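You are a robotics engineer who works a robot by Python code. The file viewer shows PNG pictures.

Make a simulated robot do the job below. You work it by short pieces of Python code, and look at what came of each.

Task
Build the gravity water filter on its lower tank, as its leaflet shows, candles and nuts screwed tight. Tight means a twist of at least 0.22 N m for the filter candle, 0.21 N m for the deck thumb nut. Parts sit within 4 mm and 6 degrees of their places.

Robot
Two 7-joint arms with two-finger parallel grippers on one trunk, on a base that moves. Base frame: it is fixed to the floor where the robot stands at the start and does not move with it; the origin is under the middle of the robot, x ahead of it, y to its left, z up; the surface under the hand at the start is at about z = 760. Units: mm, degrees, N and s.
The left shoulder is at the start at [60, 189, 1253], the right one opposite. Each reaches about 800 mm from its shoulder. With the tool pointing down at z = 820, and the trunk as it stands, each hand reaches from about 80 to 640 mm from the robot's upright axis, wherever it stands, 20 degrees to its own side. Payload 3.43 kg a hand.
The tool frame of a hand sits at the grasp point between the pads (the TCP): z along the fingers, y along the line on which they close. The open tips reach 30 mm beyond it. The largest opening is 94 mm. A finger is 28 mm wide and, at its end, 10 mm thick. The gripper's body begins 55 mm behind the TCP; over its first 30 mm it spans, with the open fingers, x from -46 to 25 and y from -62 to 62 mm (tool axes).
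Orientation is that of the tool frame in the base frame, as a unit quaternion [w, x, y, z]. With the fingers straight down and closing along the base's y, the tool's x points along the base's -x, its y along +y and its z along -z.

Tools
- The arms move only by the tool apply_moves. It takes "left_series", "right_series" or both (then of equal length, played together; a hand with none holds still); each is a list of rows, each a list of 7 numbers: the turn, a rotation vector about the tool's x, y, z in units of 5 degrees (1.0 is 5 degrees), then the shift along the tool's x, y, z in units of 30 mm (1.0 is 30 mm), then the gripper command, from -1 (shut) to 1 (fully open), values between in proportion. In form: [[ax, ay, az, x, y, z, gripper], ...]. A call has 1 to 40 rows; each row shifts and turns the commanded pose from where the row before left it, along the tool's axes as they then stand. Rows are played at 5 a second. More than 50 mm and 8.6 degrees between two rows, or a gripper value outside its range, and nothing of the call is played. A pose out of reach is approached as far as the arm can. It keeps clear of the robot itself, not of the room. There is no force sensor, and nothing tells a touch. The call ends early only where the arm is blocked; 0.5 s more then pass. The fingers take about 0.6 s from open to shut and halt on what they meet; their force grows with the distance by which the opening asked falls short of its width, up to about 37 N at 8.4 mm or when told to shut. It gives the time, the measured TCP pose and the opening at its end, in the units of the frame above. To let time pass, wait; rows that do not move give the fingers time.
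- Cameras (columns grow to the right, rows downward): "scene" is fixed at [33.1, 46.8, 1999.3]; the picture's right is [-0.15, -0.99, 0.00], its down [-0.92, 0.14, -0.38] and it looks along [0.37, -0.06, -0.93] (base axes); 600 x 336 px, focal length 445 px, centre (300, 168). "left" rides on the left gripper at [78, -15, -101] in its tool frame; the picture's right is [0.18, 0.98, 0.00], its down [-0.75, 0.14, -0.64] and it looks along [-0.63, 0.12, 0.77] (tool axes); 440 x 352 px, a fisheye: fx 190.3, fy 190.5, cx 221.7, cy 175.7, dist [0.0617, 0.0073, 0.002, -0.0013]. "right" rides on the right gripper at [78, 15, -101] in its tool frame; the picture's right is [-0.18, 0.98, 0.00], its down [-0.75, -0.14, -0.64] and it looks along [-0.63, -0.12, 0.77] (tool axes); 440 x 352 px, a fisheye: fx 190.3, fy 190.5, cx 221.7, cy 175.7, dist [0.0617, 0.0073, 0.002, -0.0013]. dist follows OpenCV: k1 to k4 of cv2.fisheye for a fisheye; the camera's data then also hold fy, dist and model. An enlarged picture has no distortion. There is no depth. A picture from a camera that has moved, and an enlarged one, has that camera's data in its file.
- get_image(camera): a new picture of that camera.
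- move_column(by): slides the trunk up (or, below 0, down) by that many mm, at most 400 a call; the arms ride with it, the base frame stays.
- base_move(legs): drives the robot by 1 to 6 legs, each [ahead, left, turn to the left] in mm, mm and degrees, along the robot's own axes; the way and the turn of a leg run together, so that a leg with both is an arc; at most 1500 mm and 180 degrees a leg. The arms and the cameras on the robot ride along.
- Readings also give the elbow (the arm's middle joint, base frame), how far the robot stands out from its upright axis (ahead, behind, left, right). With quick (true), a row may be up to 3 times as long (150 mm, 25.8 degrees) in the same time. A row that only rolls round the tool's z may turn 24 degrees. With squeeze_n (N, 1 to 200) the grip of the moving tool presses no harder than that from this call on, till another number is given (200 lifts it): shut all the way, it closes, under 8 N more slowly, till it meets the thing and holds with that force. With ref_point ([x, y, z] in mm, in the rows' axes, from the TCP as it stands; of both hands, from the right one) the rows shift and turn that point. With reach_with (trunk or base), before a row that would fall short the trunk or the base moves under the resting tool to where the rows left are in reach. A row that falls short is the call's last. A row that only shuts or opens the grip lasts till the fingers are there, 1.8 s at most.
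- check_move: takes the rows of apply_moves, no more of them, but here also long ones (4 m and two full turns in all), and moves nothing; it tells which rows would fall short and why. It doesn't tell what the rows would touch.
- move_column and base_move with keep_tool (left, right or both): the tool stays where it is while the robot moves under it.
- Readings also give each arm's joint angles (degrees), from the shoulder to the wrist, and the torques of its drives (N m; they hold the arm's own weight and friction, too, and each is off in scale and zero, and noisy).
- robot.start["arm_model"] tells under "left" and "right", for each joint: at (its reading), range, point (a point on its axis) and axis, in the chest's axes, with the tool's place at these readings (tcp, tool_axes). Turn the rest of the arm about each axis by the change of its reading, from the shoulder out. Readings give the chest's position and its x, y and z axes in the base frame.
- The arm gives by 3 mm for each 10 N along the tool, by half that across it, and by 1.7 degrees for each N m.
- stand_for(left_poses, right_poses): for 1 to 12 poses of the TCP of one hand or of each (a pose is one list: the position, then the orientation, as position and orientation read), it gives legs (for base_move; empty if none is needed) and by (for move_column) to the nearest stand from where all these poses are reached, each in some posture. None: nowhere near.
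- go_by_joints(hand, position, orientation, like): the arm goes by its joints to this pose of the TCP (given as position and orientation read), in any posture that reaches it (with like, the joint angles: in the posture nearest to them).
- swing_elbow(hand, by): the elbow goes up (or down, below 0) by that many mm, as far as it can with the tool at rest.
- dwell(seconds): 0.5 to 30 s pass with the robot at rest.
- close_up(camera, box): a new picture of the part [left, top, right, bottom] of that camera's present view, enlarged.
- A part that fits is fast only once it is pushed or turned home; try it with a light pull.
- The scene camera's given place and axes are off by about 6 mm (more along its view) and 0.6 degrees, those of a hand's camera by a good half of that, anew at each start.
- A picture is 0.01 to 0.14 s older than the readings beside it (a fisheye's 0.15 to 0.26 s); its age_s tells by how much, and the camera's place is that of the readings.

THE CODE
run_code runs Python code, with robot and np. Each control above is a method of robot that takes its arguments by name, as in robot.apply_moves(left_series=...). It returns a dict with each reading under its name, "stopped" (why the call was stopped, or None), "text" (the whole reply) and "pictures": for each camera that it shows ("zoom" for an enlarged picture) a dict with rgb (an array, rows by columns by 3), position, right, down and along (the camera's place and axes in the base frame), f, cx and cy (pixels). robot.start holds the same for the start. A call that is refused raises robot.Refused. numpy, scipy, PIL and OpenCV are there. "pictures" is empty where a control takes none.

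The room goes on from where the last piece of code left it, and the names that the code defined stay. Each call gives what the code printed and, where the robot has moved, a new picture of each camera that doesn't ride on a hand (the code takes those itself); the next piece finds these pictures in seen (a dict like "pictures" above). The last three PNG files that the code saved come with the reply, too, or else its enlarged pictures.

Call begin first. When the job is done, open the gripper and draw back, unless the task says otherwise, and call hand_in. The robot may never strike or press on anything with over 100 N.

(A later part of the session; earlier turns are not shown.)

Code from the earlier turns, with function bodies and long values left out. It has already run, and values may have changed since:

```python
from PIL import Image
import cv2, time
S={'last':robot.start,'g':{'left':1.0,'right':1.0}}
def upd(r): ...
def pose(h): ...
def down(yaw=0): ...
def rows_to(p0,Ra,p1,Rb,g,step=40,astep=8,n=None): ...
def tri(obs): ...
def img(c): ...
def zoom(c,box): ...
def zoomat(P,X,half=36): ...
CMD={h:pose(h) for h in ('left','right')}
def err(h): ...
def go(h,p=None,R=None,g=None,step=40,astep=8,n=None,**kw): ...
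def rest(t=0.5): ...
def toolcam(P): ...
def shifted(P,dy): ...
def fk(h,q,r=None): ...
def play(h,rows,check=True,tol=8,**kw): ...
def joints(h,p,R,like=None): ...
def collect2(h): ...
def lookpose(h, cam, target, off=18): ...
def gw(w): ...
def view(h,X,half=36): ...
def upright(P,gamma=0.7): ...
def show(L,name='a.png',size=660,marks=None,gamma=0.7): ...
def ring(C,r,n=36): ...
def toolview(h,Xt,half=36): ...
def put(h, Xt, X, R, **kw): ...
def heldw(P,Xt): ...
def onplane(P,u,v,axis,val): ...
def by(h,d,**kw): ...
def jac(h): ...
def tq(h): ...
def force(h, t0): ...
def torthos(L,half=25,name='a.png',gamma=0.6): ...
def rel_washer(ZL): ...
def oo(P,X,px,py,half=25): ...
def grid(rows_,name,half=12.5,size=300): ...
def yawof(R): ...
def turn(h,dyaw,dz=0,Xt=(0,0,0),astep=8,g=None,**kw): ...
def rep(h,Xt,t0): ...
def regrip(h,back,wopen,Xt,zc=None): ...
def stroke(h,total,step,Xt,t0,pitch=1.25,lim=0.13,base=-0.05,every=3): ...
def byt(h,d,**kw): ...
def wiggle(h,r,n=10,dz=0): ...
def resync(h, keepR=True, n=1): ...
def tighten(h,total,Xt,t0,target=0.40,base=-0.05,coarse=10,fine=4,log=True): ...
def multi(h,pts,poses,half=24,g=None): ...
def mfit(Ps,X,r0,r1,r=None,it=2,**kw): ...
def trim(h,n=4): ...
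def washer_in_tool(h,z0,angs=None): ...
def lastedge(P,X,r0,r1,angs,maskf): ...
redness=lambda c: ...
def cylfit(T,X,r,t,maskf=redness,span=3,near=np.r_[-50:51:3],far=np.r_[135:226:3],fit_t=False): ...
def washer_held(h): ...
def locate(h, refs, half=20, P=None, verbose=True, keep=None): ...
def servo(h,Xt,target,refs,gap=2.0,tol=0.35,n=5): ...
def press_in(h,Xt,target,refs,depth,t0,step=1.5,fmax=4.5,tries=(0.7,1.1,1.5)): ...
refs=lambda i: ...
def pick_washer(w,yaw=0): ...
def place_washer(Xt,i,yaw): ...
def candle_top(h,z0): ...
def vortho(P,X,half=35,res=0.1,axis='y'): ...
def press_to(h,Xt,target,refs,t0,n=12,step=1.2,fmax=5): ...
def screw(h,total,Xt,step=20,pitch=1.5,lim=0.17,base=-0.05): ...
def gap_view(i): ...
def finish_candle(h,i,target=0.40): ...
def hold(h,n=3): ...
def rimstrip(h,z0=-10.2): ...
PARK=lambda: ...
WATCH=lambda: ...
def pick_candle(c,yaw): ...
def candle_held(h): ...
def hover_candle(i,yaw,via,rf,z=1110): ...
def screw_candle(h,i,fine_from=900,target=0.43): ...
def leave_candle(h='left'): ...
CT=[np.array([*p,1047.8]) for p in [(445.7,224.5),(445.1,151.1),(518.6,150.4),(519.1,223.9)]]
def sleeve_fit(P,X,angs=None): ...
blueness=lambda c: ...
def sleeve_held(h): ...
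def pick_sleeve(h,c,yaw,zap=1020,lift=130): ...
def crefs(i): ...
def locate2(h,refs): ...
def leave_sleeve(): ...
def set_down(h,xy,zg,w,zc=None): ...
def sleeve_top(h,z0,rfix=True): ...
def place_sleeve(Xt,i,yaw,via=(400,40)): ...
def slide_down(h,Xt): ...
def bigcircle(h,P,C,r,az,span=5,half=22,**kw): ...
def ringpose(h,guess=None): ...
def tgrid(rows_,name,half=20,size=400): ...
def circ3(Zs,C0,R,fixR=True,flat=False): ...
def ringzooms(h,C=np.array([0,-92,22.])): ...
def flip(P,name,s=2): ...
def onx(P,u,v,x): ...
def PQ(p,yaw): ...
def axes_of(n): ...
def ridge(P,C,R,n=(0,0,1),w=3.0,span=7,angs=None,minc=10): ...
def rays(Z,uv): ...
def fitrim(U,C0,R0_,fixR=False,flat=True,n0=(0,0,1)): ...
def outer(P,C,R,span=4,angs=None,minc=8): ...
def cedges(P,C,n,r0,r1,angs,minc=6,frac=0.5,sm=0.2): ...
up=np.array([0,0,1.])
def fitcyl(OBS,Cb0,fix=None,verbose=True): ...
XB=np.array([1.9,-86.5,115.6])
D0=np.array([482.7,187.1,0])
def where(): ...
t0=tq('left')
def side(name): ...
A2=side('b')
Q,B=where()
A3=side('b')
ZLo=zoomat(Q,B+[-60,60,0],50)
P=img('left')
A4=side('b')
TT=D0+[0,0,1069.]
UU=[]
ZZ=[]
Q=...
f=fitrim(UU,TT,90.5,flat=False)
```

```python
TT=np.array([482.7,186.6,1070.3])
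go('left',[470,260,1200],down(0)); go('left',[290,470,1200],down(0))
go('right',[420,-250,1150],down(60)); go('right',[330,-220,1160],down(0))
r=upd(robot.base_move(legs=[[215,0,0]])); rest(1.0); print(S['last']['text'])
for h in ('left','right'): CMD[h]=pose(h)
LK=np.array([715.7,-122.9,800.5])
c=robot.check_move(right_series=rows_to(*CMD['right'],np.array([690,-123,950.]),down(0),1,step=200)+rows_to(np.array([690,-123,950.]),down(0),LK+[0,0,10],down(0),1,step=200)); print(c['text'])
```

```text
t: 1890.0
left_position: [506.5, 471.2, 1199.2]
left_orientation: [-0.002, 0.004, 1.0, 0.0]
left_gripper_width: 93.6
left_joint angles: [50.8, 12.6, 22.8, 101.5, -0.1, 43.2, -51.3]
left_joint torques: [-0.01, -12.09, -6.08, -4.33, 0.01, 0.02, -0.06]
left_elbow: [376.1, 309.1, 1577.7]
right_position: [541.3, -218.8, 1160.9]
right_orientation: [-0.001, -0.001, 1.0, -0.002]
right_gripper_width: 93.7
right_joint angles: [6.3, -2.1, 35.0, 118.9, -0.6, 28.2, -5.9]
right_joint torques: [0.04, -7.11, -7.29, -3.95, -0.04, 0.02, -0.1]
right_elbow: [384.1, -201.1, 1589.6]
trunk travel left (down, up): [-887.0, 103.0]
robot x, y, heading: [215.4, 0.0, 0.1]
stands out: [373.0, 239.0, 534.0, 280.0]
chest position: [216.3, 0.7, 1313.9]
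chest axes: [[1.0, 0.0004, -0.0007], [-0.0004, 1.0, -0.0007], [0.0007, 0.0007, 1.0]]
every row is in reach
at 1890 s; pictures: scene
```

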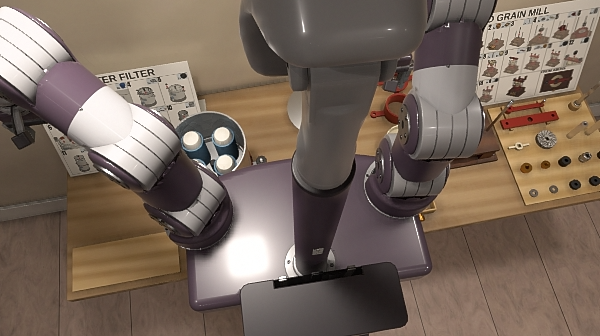

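```python
go('right',[600,-123,1000],down(0)); 
VL=[];VK=[]
for p,yaw in (([600,-123,850],0),([690,-123,920],0),([715.7,-123,870],0)):
    go('right',p,down(yaw)); rest(); P=img('right')
    VK.append(zoomat(P,LK+[0,0,-10],30)); VL.append(zoomat(P,LK+[0,0,-30],95)); print(err('right'))
show(VK,'a.png',size=500,marks=[ring(LK,15)]); show(VL,'b.png',size=500,marks=[ring([LK[0],LK[1],768],92)])
```

```text
[ 3.2  -0.8  -1.1  -0.23  0.11  0.11]
[ 1.2   0.   -0.3  -0.23  0.11  0.11]
[ 2.5   0.7  -2.4  -0.23  0.11  0.23]
at 1897 s; pictures: scene, a.png, b.png
```

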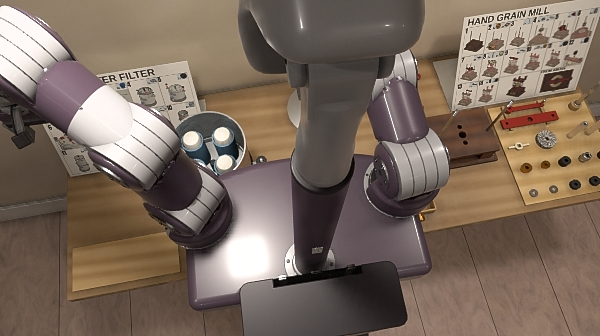

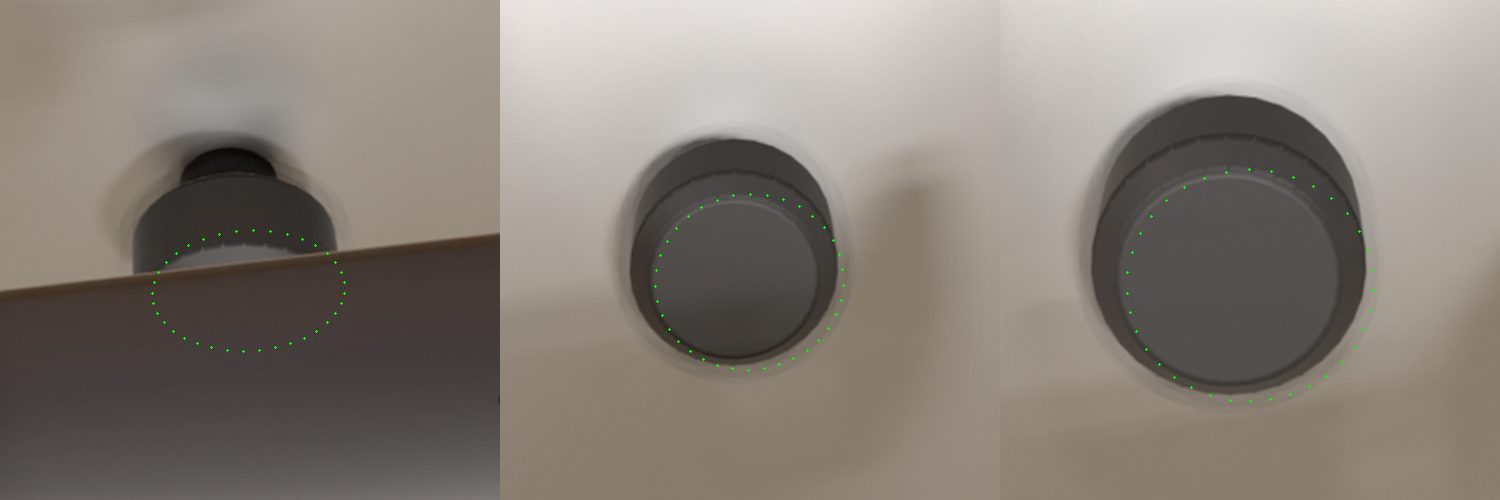

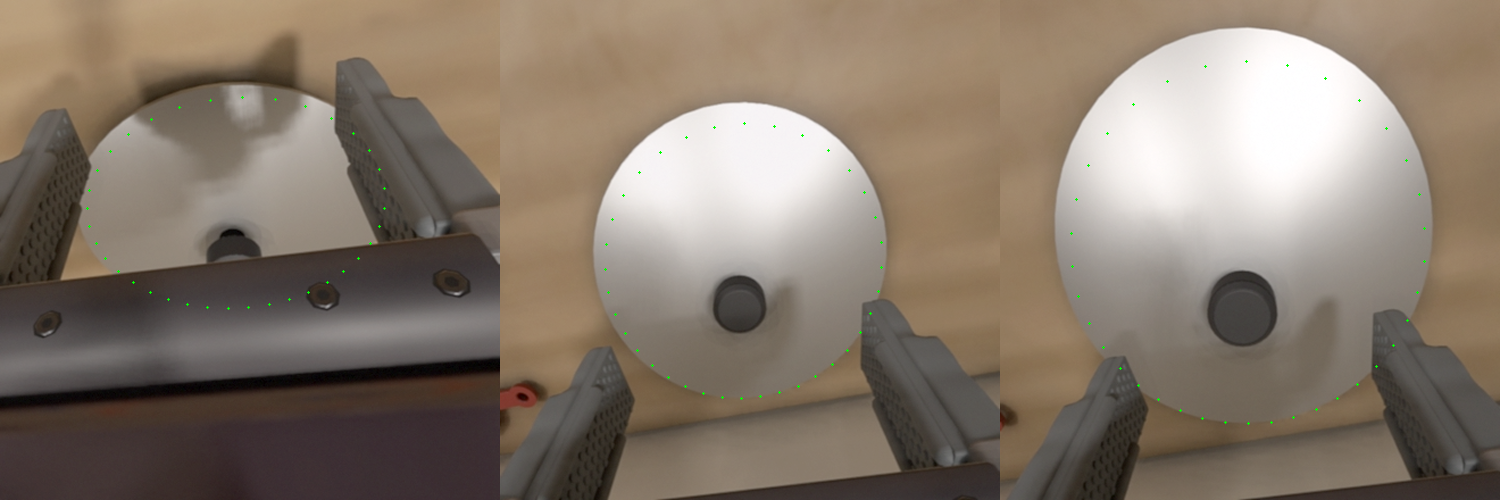

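```python
C0=np.array([712.5,-125,769.]); UL=[]
for Z in VL:
    uv=cedges(Z,C0,up,104,90,np.r_[0:360:3],minc=10,frac=0.6,sm=0.3); UL.append((Z,uv)); print(len(uv))
f=fitrim(UL,C0,97); print(f); LC,LR=f[0],f[2]
for z in UL: print(fitrim([z],LC,LR,fixR=True))
K0=np.array([LC[0],LC[1],801.])
X,res=tri([(VK[1],*(np.array([234,280])*VK[1]['rgb'].shape[0]/500)),(VK[2],*(np.array([228,280])*VK[2]['rgb'].shape[0]/500))]); print(X,res)
print(onx(VK[2],*(np.array([228,280])*VK[2]['rgb'].shape[0]/500),LC[0]))
mk=lambda z,r:ring([LC[0],LC[1],z],r)
show(VK,'a.png',size=500,marks=[mk(803,13.3),mk(800,16.3),mk(788,16.3),mk(780,8)]); show(VL,'b.png',size=500,marks=[ring(LC,LR)])
```

```text
69
98
95
(array([ 710.1 , -124.36,  769.55]), array([ 0., -0.,  1.]), np.float64(95.49167143817363), 0.7386363636363636, 264)
(array([ 711.46, -124.34,  769.08]), array([-0.,  0.,  1.]), np.float64(95.49166695367113), 0.375, 72)
(array([ 710.1 , -124.49,  769.76]), array([ 0., -0.,  1.]), np.float64(95.49167040923253), 0.9603960396039604, 101)
(array([ 710.02, -124.16,  769.23]), array([ 0., -0.,  1.]), np.float64(95.49166989705041), 0.9081632653061225, 98)
[ 708.2  -124.15  813.33] [0.2, 0.2]
[ 710.1  -124.47  808.63]
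at 1897 s; pictures: a.png, b.png
```

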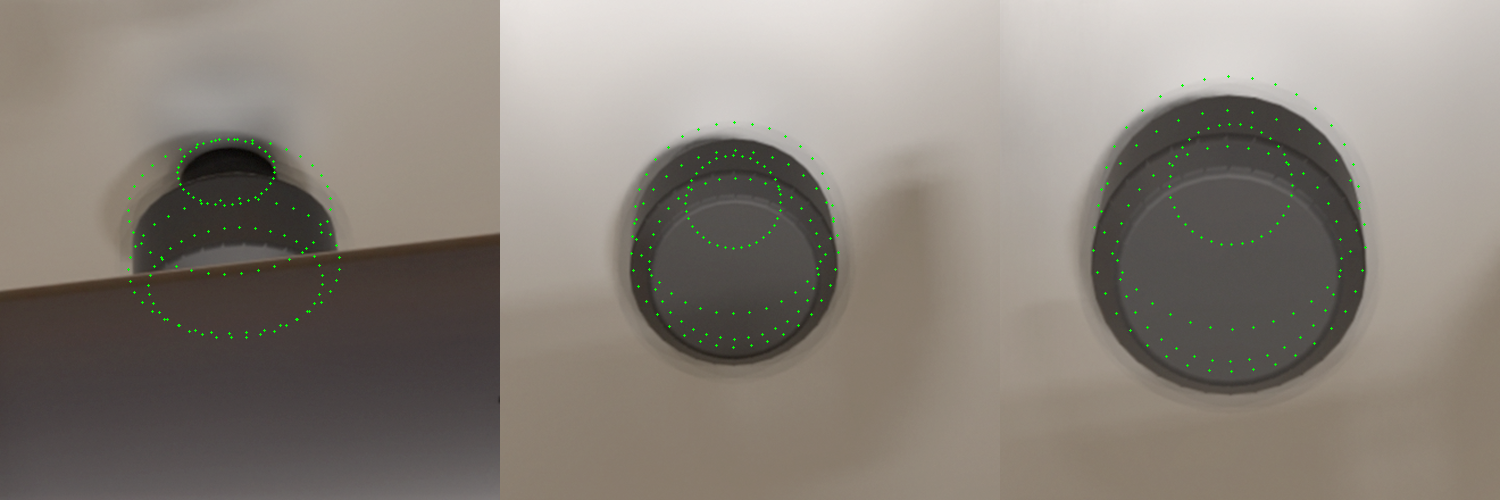

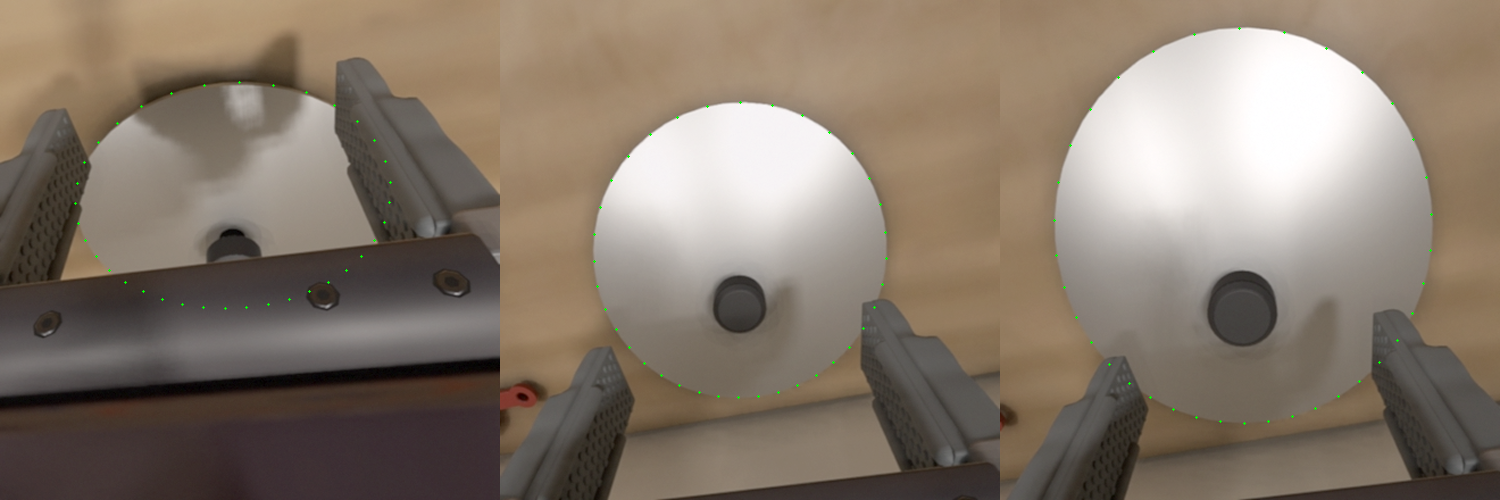

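```python
resync('right')
go('right',[710.1,-124.3,850],g=gw(50),step=15); rest(); print(err('right'))
t0=tq('right')
go('right',[710.1,-124.3,818],step=10); rest(); print(err('right'),force('right',t0))
P=img('right'); Z=zoomat(P,[710.1,-124.3,800],45); ZE=zoomat(P,LC+[-20,0,0],120)
uv=cedges(ZE,LC,up,100,91,np.r_[0:360:3],minc=10,frac=0.6,sm=0.3); f=fitrim([(ZE,uv)],LC,LR,fixR=True); print(f,P['tcp'])
show([Z,ZE],'a.png',marks=[mk(809,13.3),ring(f[0],LR)])
```

```text
[-0.9   0.2   0.6  -0.   -0.    0.23]
[ 0.1   1.8   1.   -0.11  0.11  0.23] [-0.94 -0.11  2.06]
(array([ 710.01, -123.29,  770.45]), array([ 0., -0.,  1.]), np.float64(95.49167068872727), 0.9615384615384616, 78) [ 710.18 -123.    819.09]
at 1901 s; pictures: scene, a.png
```

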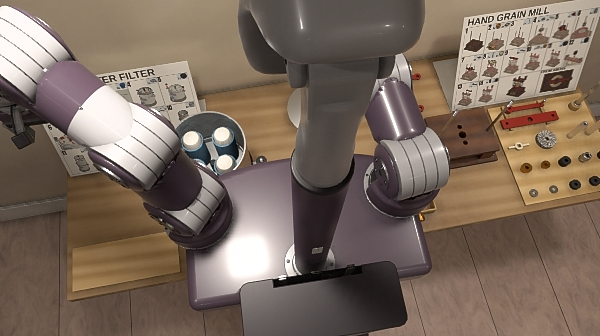

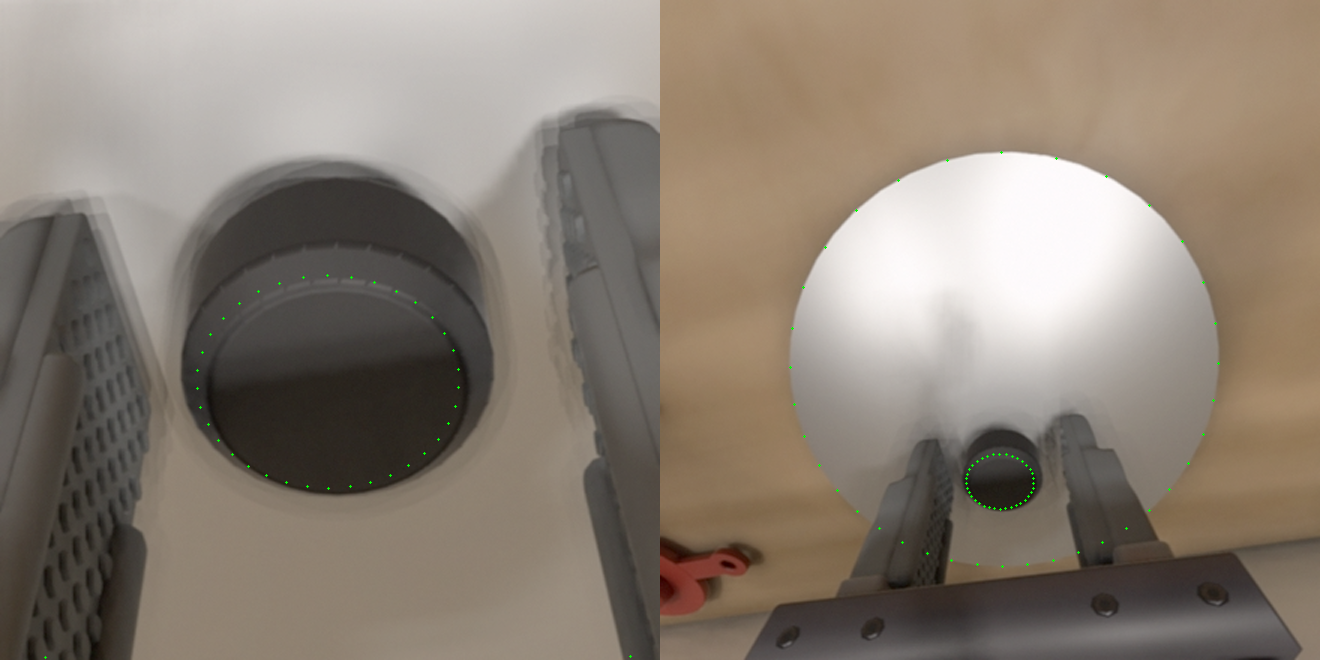

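```python
by('right',[0,0,-2],n=1)
go('right',g=-1,n=1,squeeze_n=30); rest(); print(S['last']['right_gripper_width'],err('right'),force('right',t0))
def lidin(show_=None):
    P=img('right'); C=heldw(P,XL); ZE=zoomat(P,C-P['Rt']@np.array([-20,0,0]),120)
    uv=cedges(ZE,C,-P['Rt'][:,2],100,91,np.r_[0:360:2],minc=8,frac=0.6,sm=0.3); f=fitrim([(ZE,uv)],C,LR,fixR=True,flat=False,n0=-P['Rt'][:,2])
    x=P['Rt'].T@(f[0]-P['tcp']); n=P['Rt'].T@f[1]; print('lid in tool',np.round(x,2),np.round(np.degrees(n[:2]),2),f[3:]); return x,n,ZE
XL=np.array([0,0,47.]); _,_,ZA=lidin()
by('right',[0,0,20],step=5); rest(1); print(S['last']['right_gripper_width'],force('right',t0)); x,n,ZB=lidin(); show([ZA,ZB],'a.png')
```

```text
31.1 [ 1.1   0.3   1.5  -0.11  0.34  0.23] [-1.78  0.03  3.74]
lid in tool [-0.05  0.05 46.41] [ 0.44 -0.2 ] (0.9393939393939394, 132)
31.1 [-1.57  1.06 -0.04]
lid in tool [ 0.14  0.27 46.47] [ 0.36 -0.27] (0.9440559440559441, 143)
at 1905 s; pictures: scene, a.png
```

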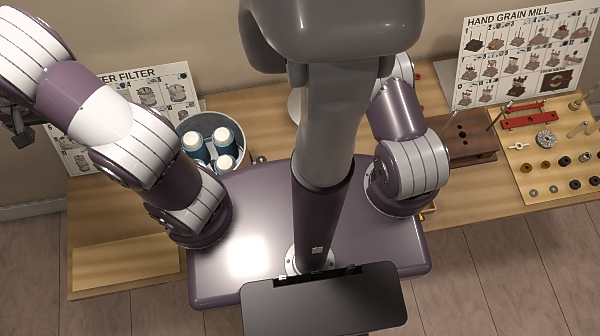

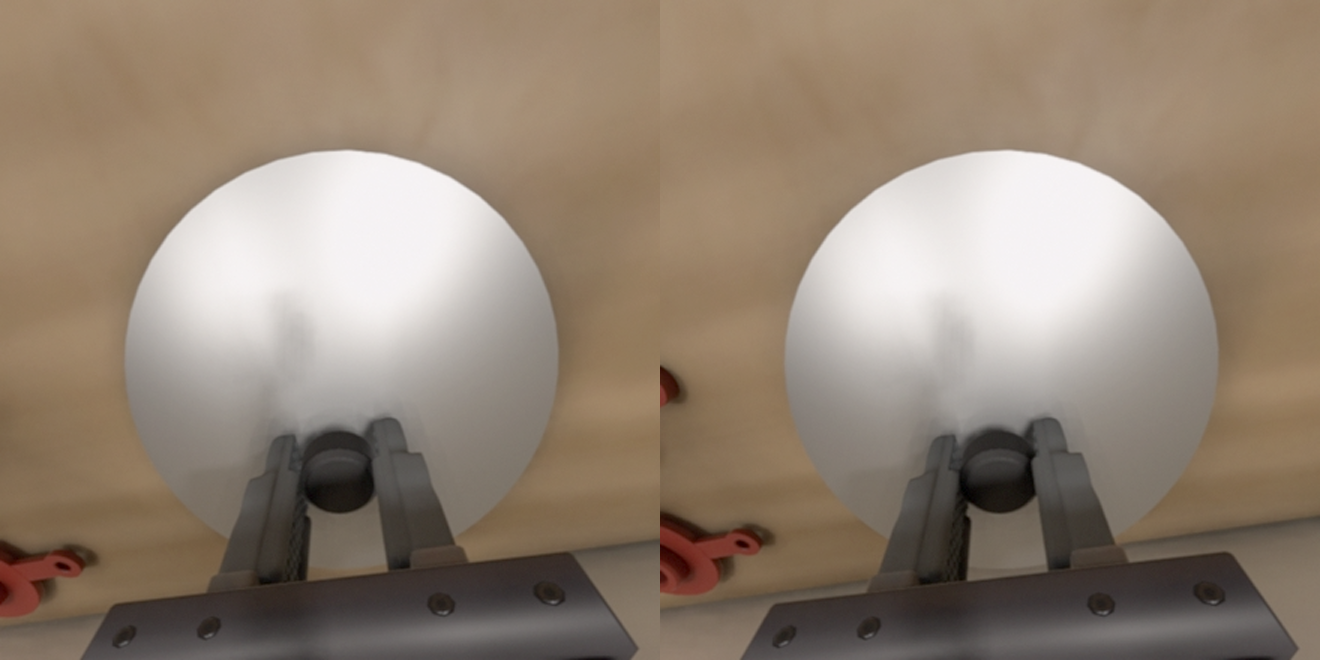

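```python
XL=np.array([0.1,0.2,46.45])
go('right',[690,-124,900],step=20); go('right',[630,-140,1185],step=25)
r=upd(robot.base_move(legs=[[-215,0,0],[0,190,0]])); rest(1.0); print(S['last']['text'])
for h in ('left','right'): CMD[h]=pose(h)
x,n,ZB=lidin(); P=img('right'); flip(P,'a.png')
```

```text
t: 1914.0
left_position: [291.7, 663.9, 1199.3]
left_orientation: [-0.003, 0.006, 1.0, -0.002]
left_gripper_width: 93.6
left_joint angles: [50.8, 12.6, 22.8, 101.5, -0.1, 43.2, -51.3]
left_joint torques: [0.51, -12.73, -6.0, -4.06, 0.05, -0.08, -0.11]
left_elbow: [159.2, 503.9, 1581.4]
right_position: [410.7, 52.2, 1184.2]
right_orientation: [-0.003, 0.0, 1.0, -0.002]
right_gripper_width: 31.1
right_joint angles: [-8.0, 9.4, 30.1, 99.9, -0.3, 40.9, 8.0]
right_joint torques: [-0.31, -10.82, -9.49, -5.06, -0.06, 0.01, -0.04]
right_elbow: [208.0, 26.3, 1572.6]
trunk travel left (down, up): [-887.0, 103.0]
robot x, y, heading: [-2.4, 193.0, -0.1]
stands out: [461.0, 230.0, 534.0, 262.0]
chest position: [-0.2, 193.8, 1314.1]
chest axes: [[1.0, -0.0027, -0.0014], [0.0027, 1.0, -0.0009], [0.0014, 0.0009, 1.0]]
lid in tool [ 0.21 -0.11 46.33] [ 0.14 -0.31] (0.7535211267605634, 142)
at 1914 s; pictures: scene, a.png
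```

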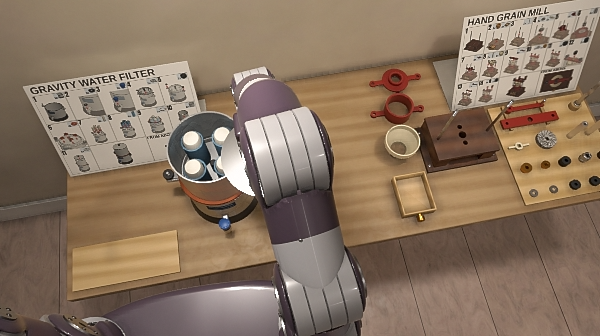

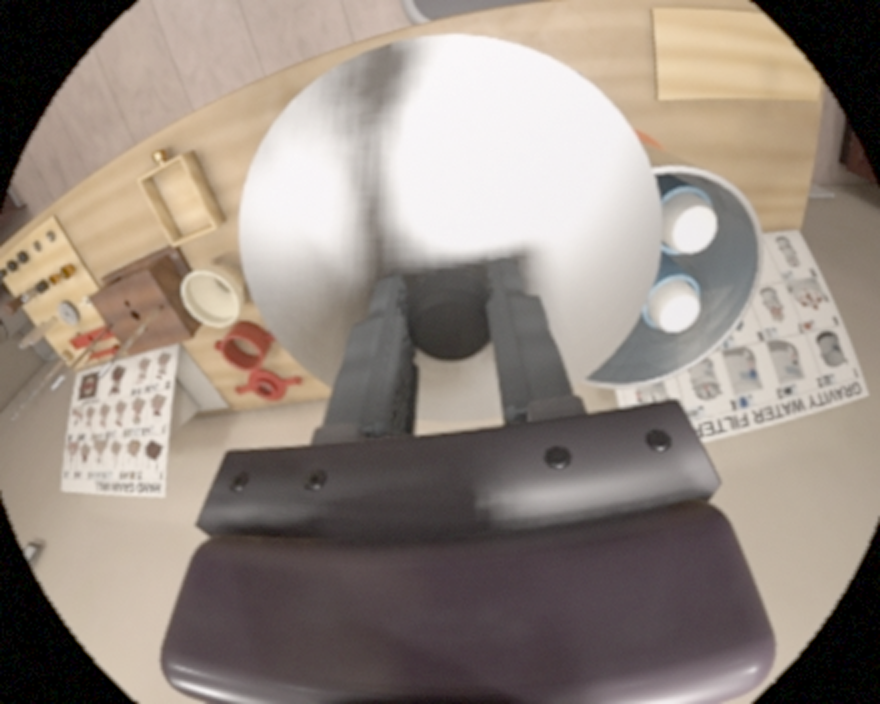

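```python
go('right',[410.7,52.2,1184.2],down(0),n=1)
for cam in ([482,520,1085],[400,520,1085],[330,500,1085]):
    for o in (32,40):
        p,R=lookpose('left',cam,[482.7,187,1085],off=o)
        c=robot.check_move(left_series=rows_to(*CMD['left'],p,R,1,step=100,astep=20)); print(cam,o,np.round(p),c['text'][:200])
```

```text
[482, 520, 1085] 32 [ 499.  393. 1101.] left hand would fall short: row 5, 6 (row 5: joint 6 at its end (1 is at the shoulder); short by 54.0 mm and 16.0 degrees; another posture of the arm reaches the last pose; with reach_with the robot l
[482, 520, 1085] 40 [ 499.  392. 1083.] left hand would fall short: row 5 (row 5: joint 6 at its end (1 is at the shoulder); short by 69.0 mm and 19.0 degrees; another posture of the arm reaches the last pose; with reach_with the robot look
[400, 520, 1085] 32 [ 447.  400. 1101.] left hand would fall short: row 5 (row 5: joint 6 at its end (1 is at the shoulder); short by 51.0 mm and 14.0 degrees; another posture of the arm reaches the last pose; with reach_with the robot look
[400, 520, 1085] 40 [ 447.  399. 1083.] every row is in reach
[330, 500, 1085] 32 [ 401.  393. 1101.] left hand would fall short: row 5 (row 5: joint 6, 7 at its end (1 is at the shoulder); short by 9.0 mm and 4.0 degrees; another posture of the arm reaches the last pose; with reach_with the robot loo
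[330, 500, 1085] 40 [ 401.  392. 1083.] every row is in reach
at 1915 s; pictures: scene
```

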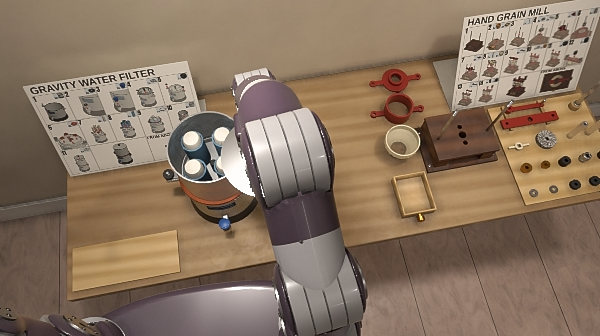

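```python
p,R=lookpose('left',[400,520,1085],[482.7,187,1085],off=40); go('left',p,R); LW=(p,R)
def rimR():
    rest(); P=img('right'); Z=zoomat(P,TT+[0,40,0],100)
    return P,Z
go('right',[483,70,1160],step=20); P,Z=rimR()
Q=locate2('right',[(c,17.9) for c in CT]); print(Q['n'],Q['dl'],err('right'))
uv=cedges(Z,TT,up,95,87,np.r_[20:160:2],minc=8,frac=0.6); print(fitrim([(Z,uv)],TT,90.6,fixR=True))
show([Z],'a.png',marks=[ring(TT,90.6,72)]); PW=img('left'); flip(PW,'b.png')
```

```text
2 [ 0.24 -0.04 -0.02] [ 0.3   1.5  -0.7   0.11 -0.11  0.  ]
(array([ 483.09,  191.93, 1064.62]), array([ 0., -0.,  1.]), np.float64(90.59999636814511), 0.589041095890411, 73)
at 1920 s; pictures: scene, a.png, b.png
```

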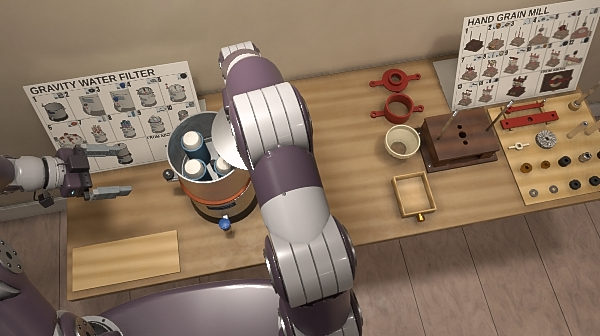

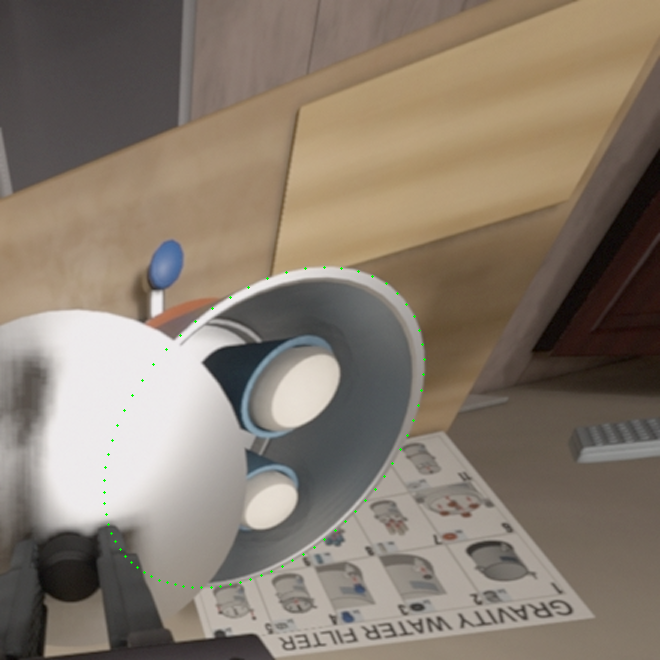

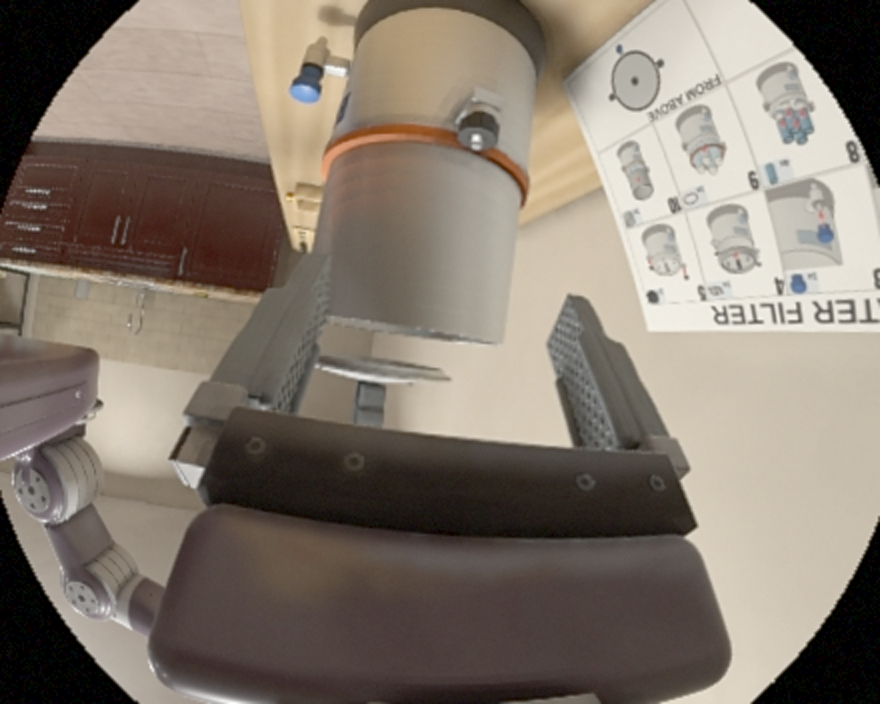

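```python
p,R=lookpose('left',[400,520,1080],[466,187,1080],off=40); go('left',p,R); LW=(p,R)
go('right',[482.7,185.5,1160],step=20); go('right',[482.7,185.5,1141],step=10); rest()
def lidpos():
    P=img('right'); return P['tcp']+P['Rt']@XL
def sideL():
    PW=img('left'); Z=zoomat(PW,TT+[0,0,8],55); return Z
Lc=lidpos(); print(Lc,Lc-TT,err('right')); Z=sideL()
def flipz(Z,name,marks=None,size=1000,crop=(0.3,0.7)):
    show([Z],name,size=size,marks=marks); im=Image.open(name).rotate(180); w,h=im.size; im.crop((0,int(h*crop[0]),w,int(h*crop[1]))).save(name)
flipz(Z,'a.png',size=1400); flipz(Z,'b.png',marks=[ring(TT,90.6,72),ring(Lc,LR,72)],size=1400)
```

```text
[ 483.04  185.45 1096.28] [ 0.34 -1.15 25.98] [-0.9   0.3   1.4  -0.   -0.11 -0.  ]
at 1923 s; pictures: scene, a.png, b.png
```

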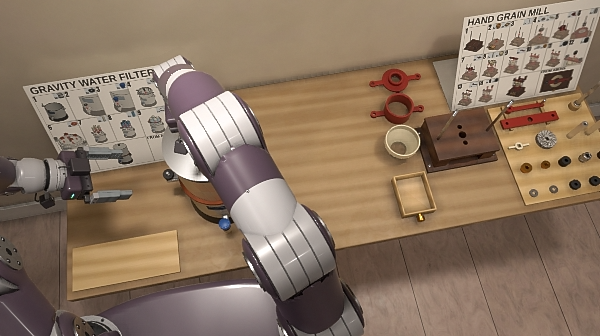

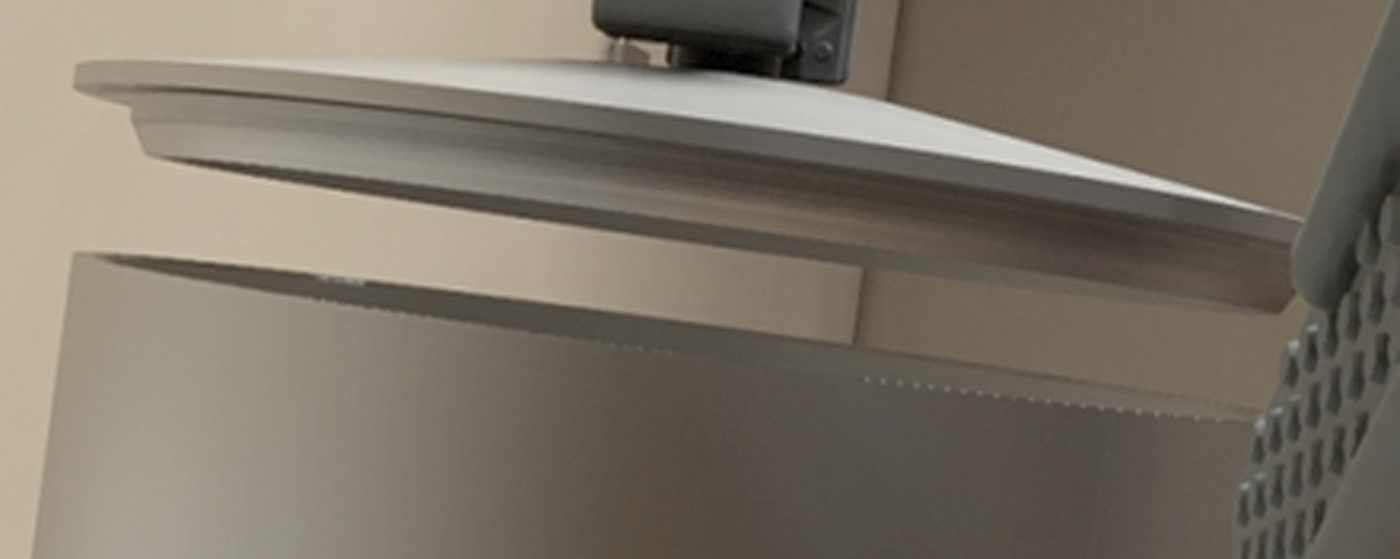

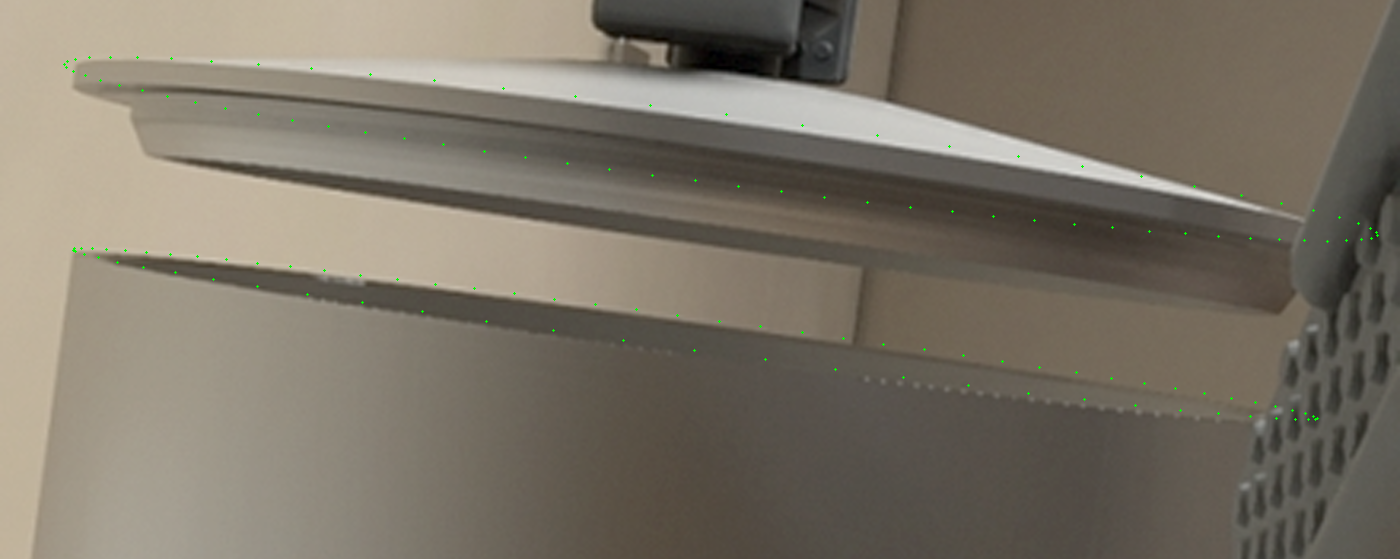

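```python
by('right',[0.4,1.1,-10],step=5); rest(); print(lidpos()-TT); t0=tq('right')
for i in range(8):
    Lc=lidpos(); d=np.clip((TT+[0.6,0,0]-Lc)[:2]*0.4,-0.5,0.5)
    by('right',[d[0],d[1],-2.5 if i<4 else -1.5],n=1); rest(); F=force('right',t0); print(np.round(F,1),err('right'),np.round(lidpos()-TT,1))
    if F[2]>4.5 or np.hypot(F[0],F[1])>7: break
Z=sideL(); flipz(Z,'a.png',size=1400); x,n,ZB=lidin()
```

```text
[ 1.34  0.05 15.16]
[ 0.7  0.6 -0.9] [ 1.09 -1.08  0.4  -0.   -0.11 -0.  ] [ 1.4 -1.2 12.5]
[ 0.6  0.2 -0.4] [ 0.13 -0.68  1.   -0.   -0.11 -0.  ] [ 0.3  0.5 10.8]
[-0.1  0.1  0.3] [ 0.71  0.42  1.8  -0.   -0.23 -0.  ] [0.5 0.6 8.8]
[ 0.4  0.4 -0.5] [ 0.59 -0.04  0.7  -0.   -0.23 -0.  ] [ 0.4 -0.4  5.7]
[ 0.5  0.5 -0.4] [-0.5   1.    0.9  -0.   -0.11 -0.  ] [0.2 0.8 3.7]
[ 0.6  0.5 -0.4] [-0.56  0.94  1.   -0.   -0.11 -0.  ] [0.1 0.5 2. ]
[0.7 0.5 3. ] [-0.84  0.42  2.   -0.   -0.11 -0.  ] [ 0.1 -0.2  1.5]
[-0.4 -0.4  6.7] [-1.05  0.36  3.5  -0.   -0.11 -0.  ] [ 0.1 -0.2  1.5]
lid in tool [ 0.69  0.03 46.72] [-0.14 -0.05] (0.8193548387096774, 155)
at 1934 s; pictures: scene, a.png
```

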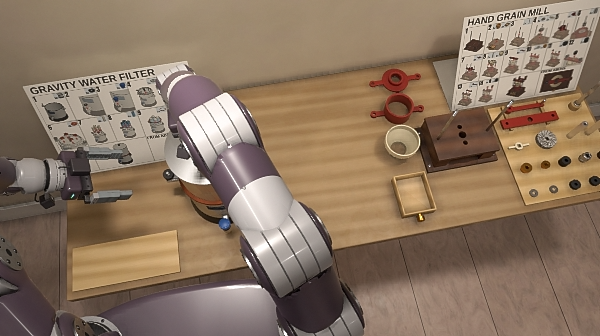

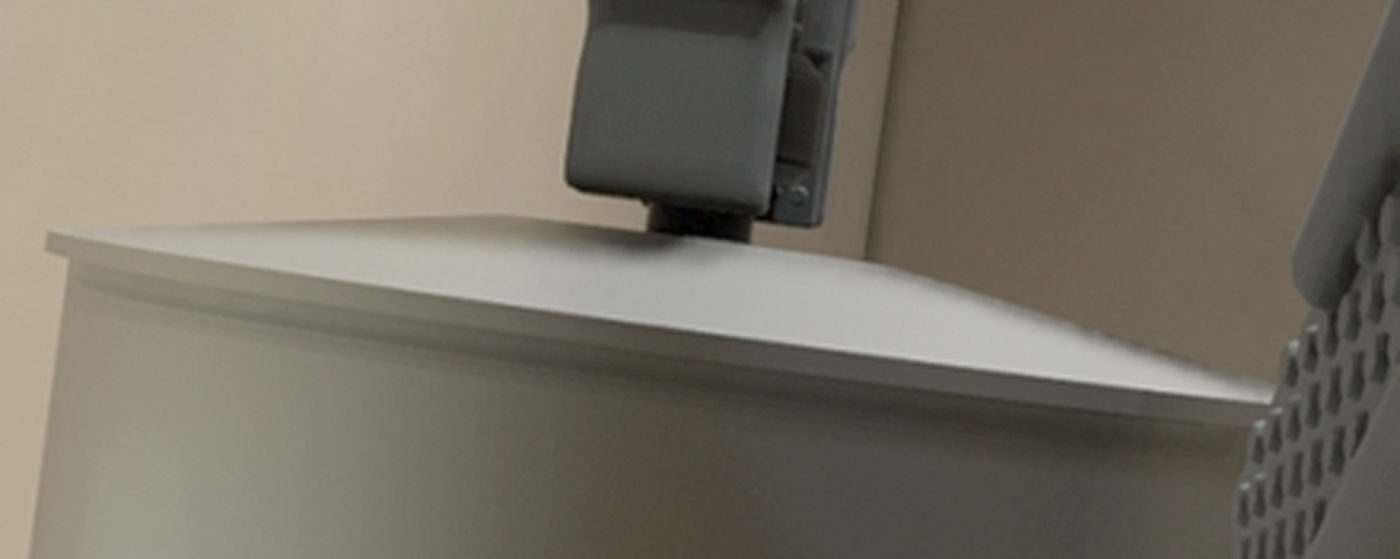

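```python
by('right',[0,0,1.8],n=1)
go('right',g=gw(55),n=1); rest(); by('right',[0,0,40],step=10); go('right',[482.7,186,1185],g=1,step=15); rest()
Z=sideL(); flipz(Z,'a.png',size=1400)
P=img('right'); C=TT+[0,0,2]; ZE=zoomat(P,C+[-10,0,0],100)
uv=cedges(ZE,C,up,100,91,np.r_[0:360:2],minc=8,frac=0.6,sm=0.3); f=fitrim([(ZE,uv)],C,LR,fixR=True,flat=False); print(f,np.degrees(f[1]))
show([ZE],'b.png',marks=[ring(f[0],LR,48)])
```

```text
(array([ 482.67,  186.91, 1071.43]), array([-0.,  0.,  1.]), np.float64(95.49166779895538), 0.8364779874213837, 159) [-0.05  0.05 57.3 ]
at 1938 s; pictures: scene, a.png, b.png
```

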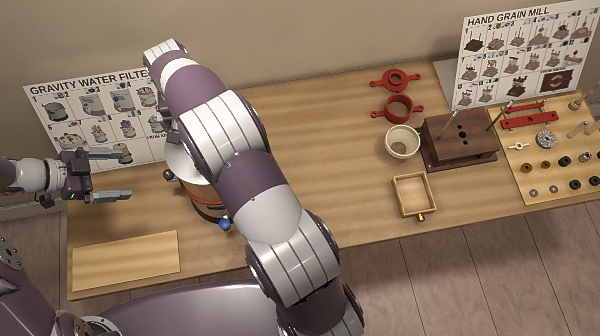

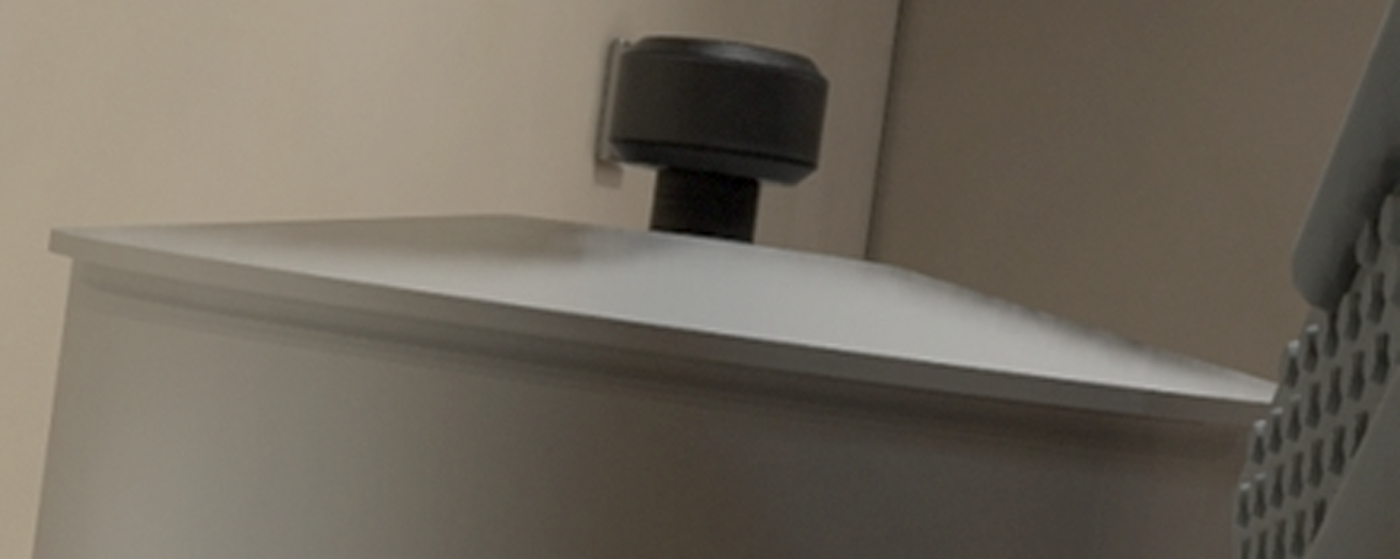

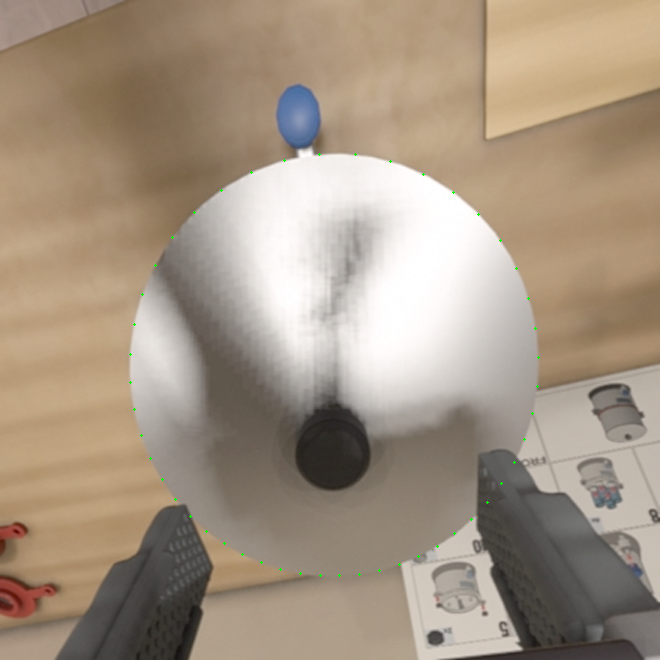

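```python
go('right',[400,20,1200]); go('right',[280,-200,1150],down(0))
p,R=lookpose('left',[300,500,1020],[482.7,187,940],off=28)
try: go('left',p,R)
except Exception as e: print(e)
rest(); PW=img('left'); Z=zoomat(PW,[482.7,187,935],95); flipz(Z,'a.png',size=900,crop=(0,1))
go('left',[230,620,1180],down(0),g=1)
r=upd(robot.base_move(legs=[[0,-190,0]])); rest(1.0)
for h in ('left','right'): CMD[h]=pose(h)
print(S['last']['text'])
Pn=img('scene'); s0=robot.start['pictures']['scene']['rgb']
Image.fromarray(cv2.resize(np.vstack([s0,Pn['rgb']]).astype('uint8'),None,fx=2,fy=2,interpolation=cv2.INTER_CUBIC)).save('b.png')
show([zoom('scene',[150,100,280,240])],'c.png',size=800)
```

```text
t: 1948.4
left_position: [225.9, 425.6, 1176.7]
left_orientation: [0.003, -0.005, 1.0, -0.001]
left_gripper_width: 93.6
left_joint angles: [55.1, 10.0, 13.7, 125.8, 0.6, 30.3, -55.0]
left_joint torques: [0.0, -9.69, -4.88, -3.6, 0.02, 0.03, -0.07]
left_elbow: [127.7, 291.6, 1596.8]
right_position: [279.9, -392.4, 1149.9]
right_orientation: [0.002, -0.002, 1.0, 0.001]
right_gripper_width: 94.1
right_joint angles: [42.6, 4.9, 32.5, 113.3, 0.3, 29.2, -43.1]
right_joint torques: [-0.08, -8.1, -7.93, -4.19, -0.02, 0.03, -0.08]
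right_elbow: [161.8, -282.7, 1575.4]
trunk travel left (down, up): [-883.0, 107.0]
robot x, y, heading: [-1.6, -2.7, 0.2]
stands out: [336.0, 230.0, 489.0, 454.0]
chest position: [-1.7, 0.7, 1309.6]
chest axes: [[1.0, -0.0005, -0.0006], [0.0005, 1.0, -0.0002], [0.0006, 0.0002, 1.0]]
at 1948 s; pictures: scene, a.png, b.png, c.png
```

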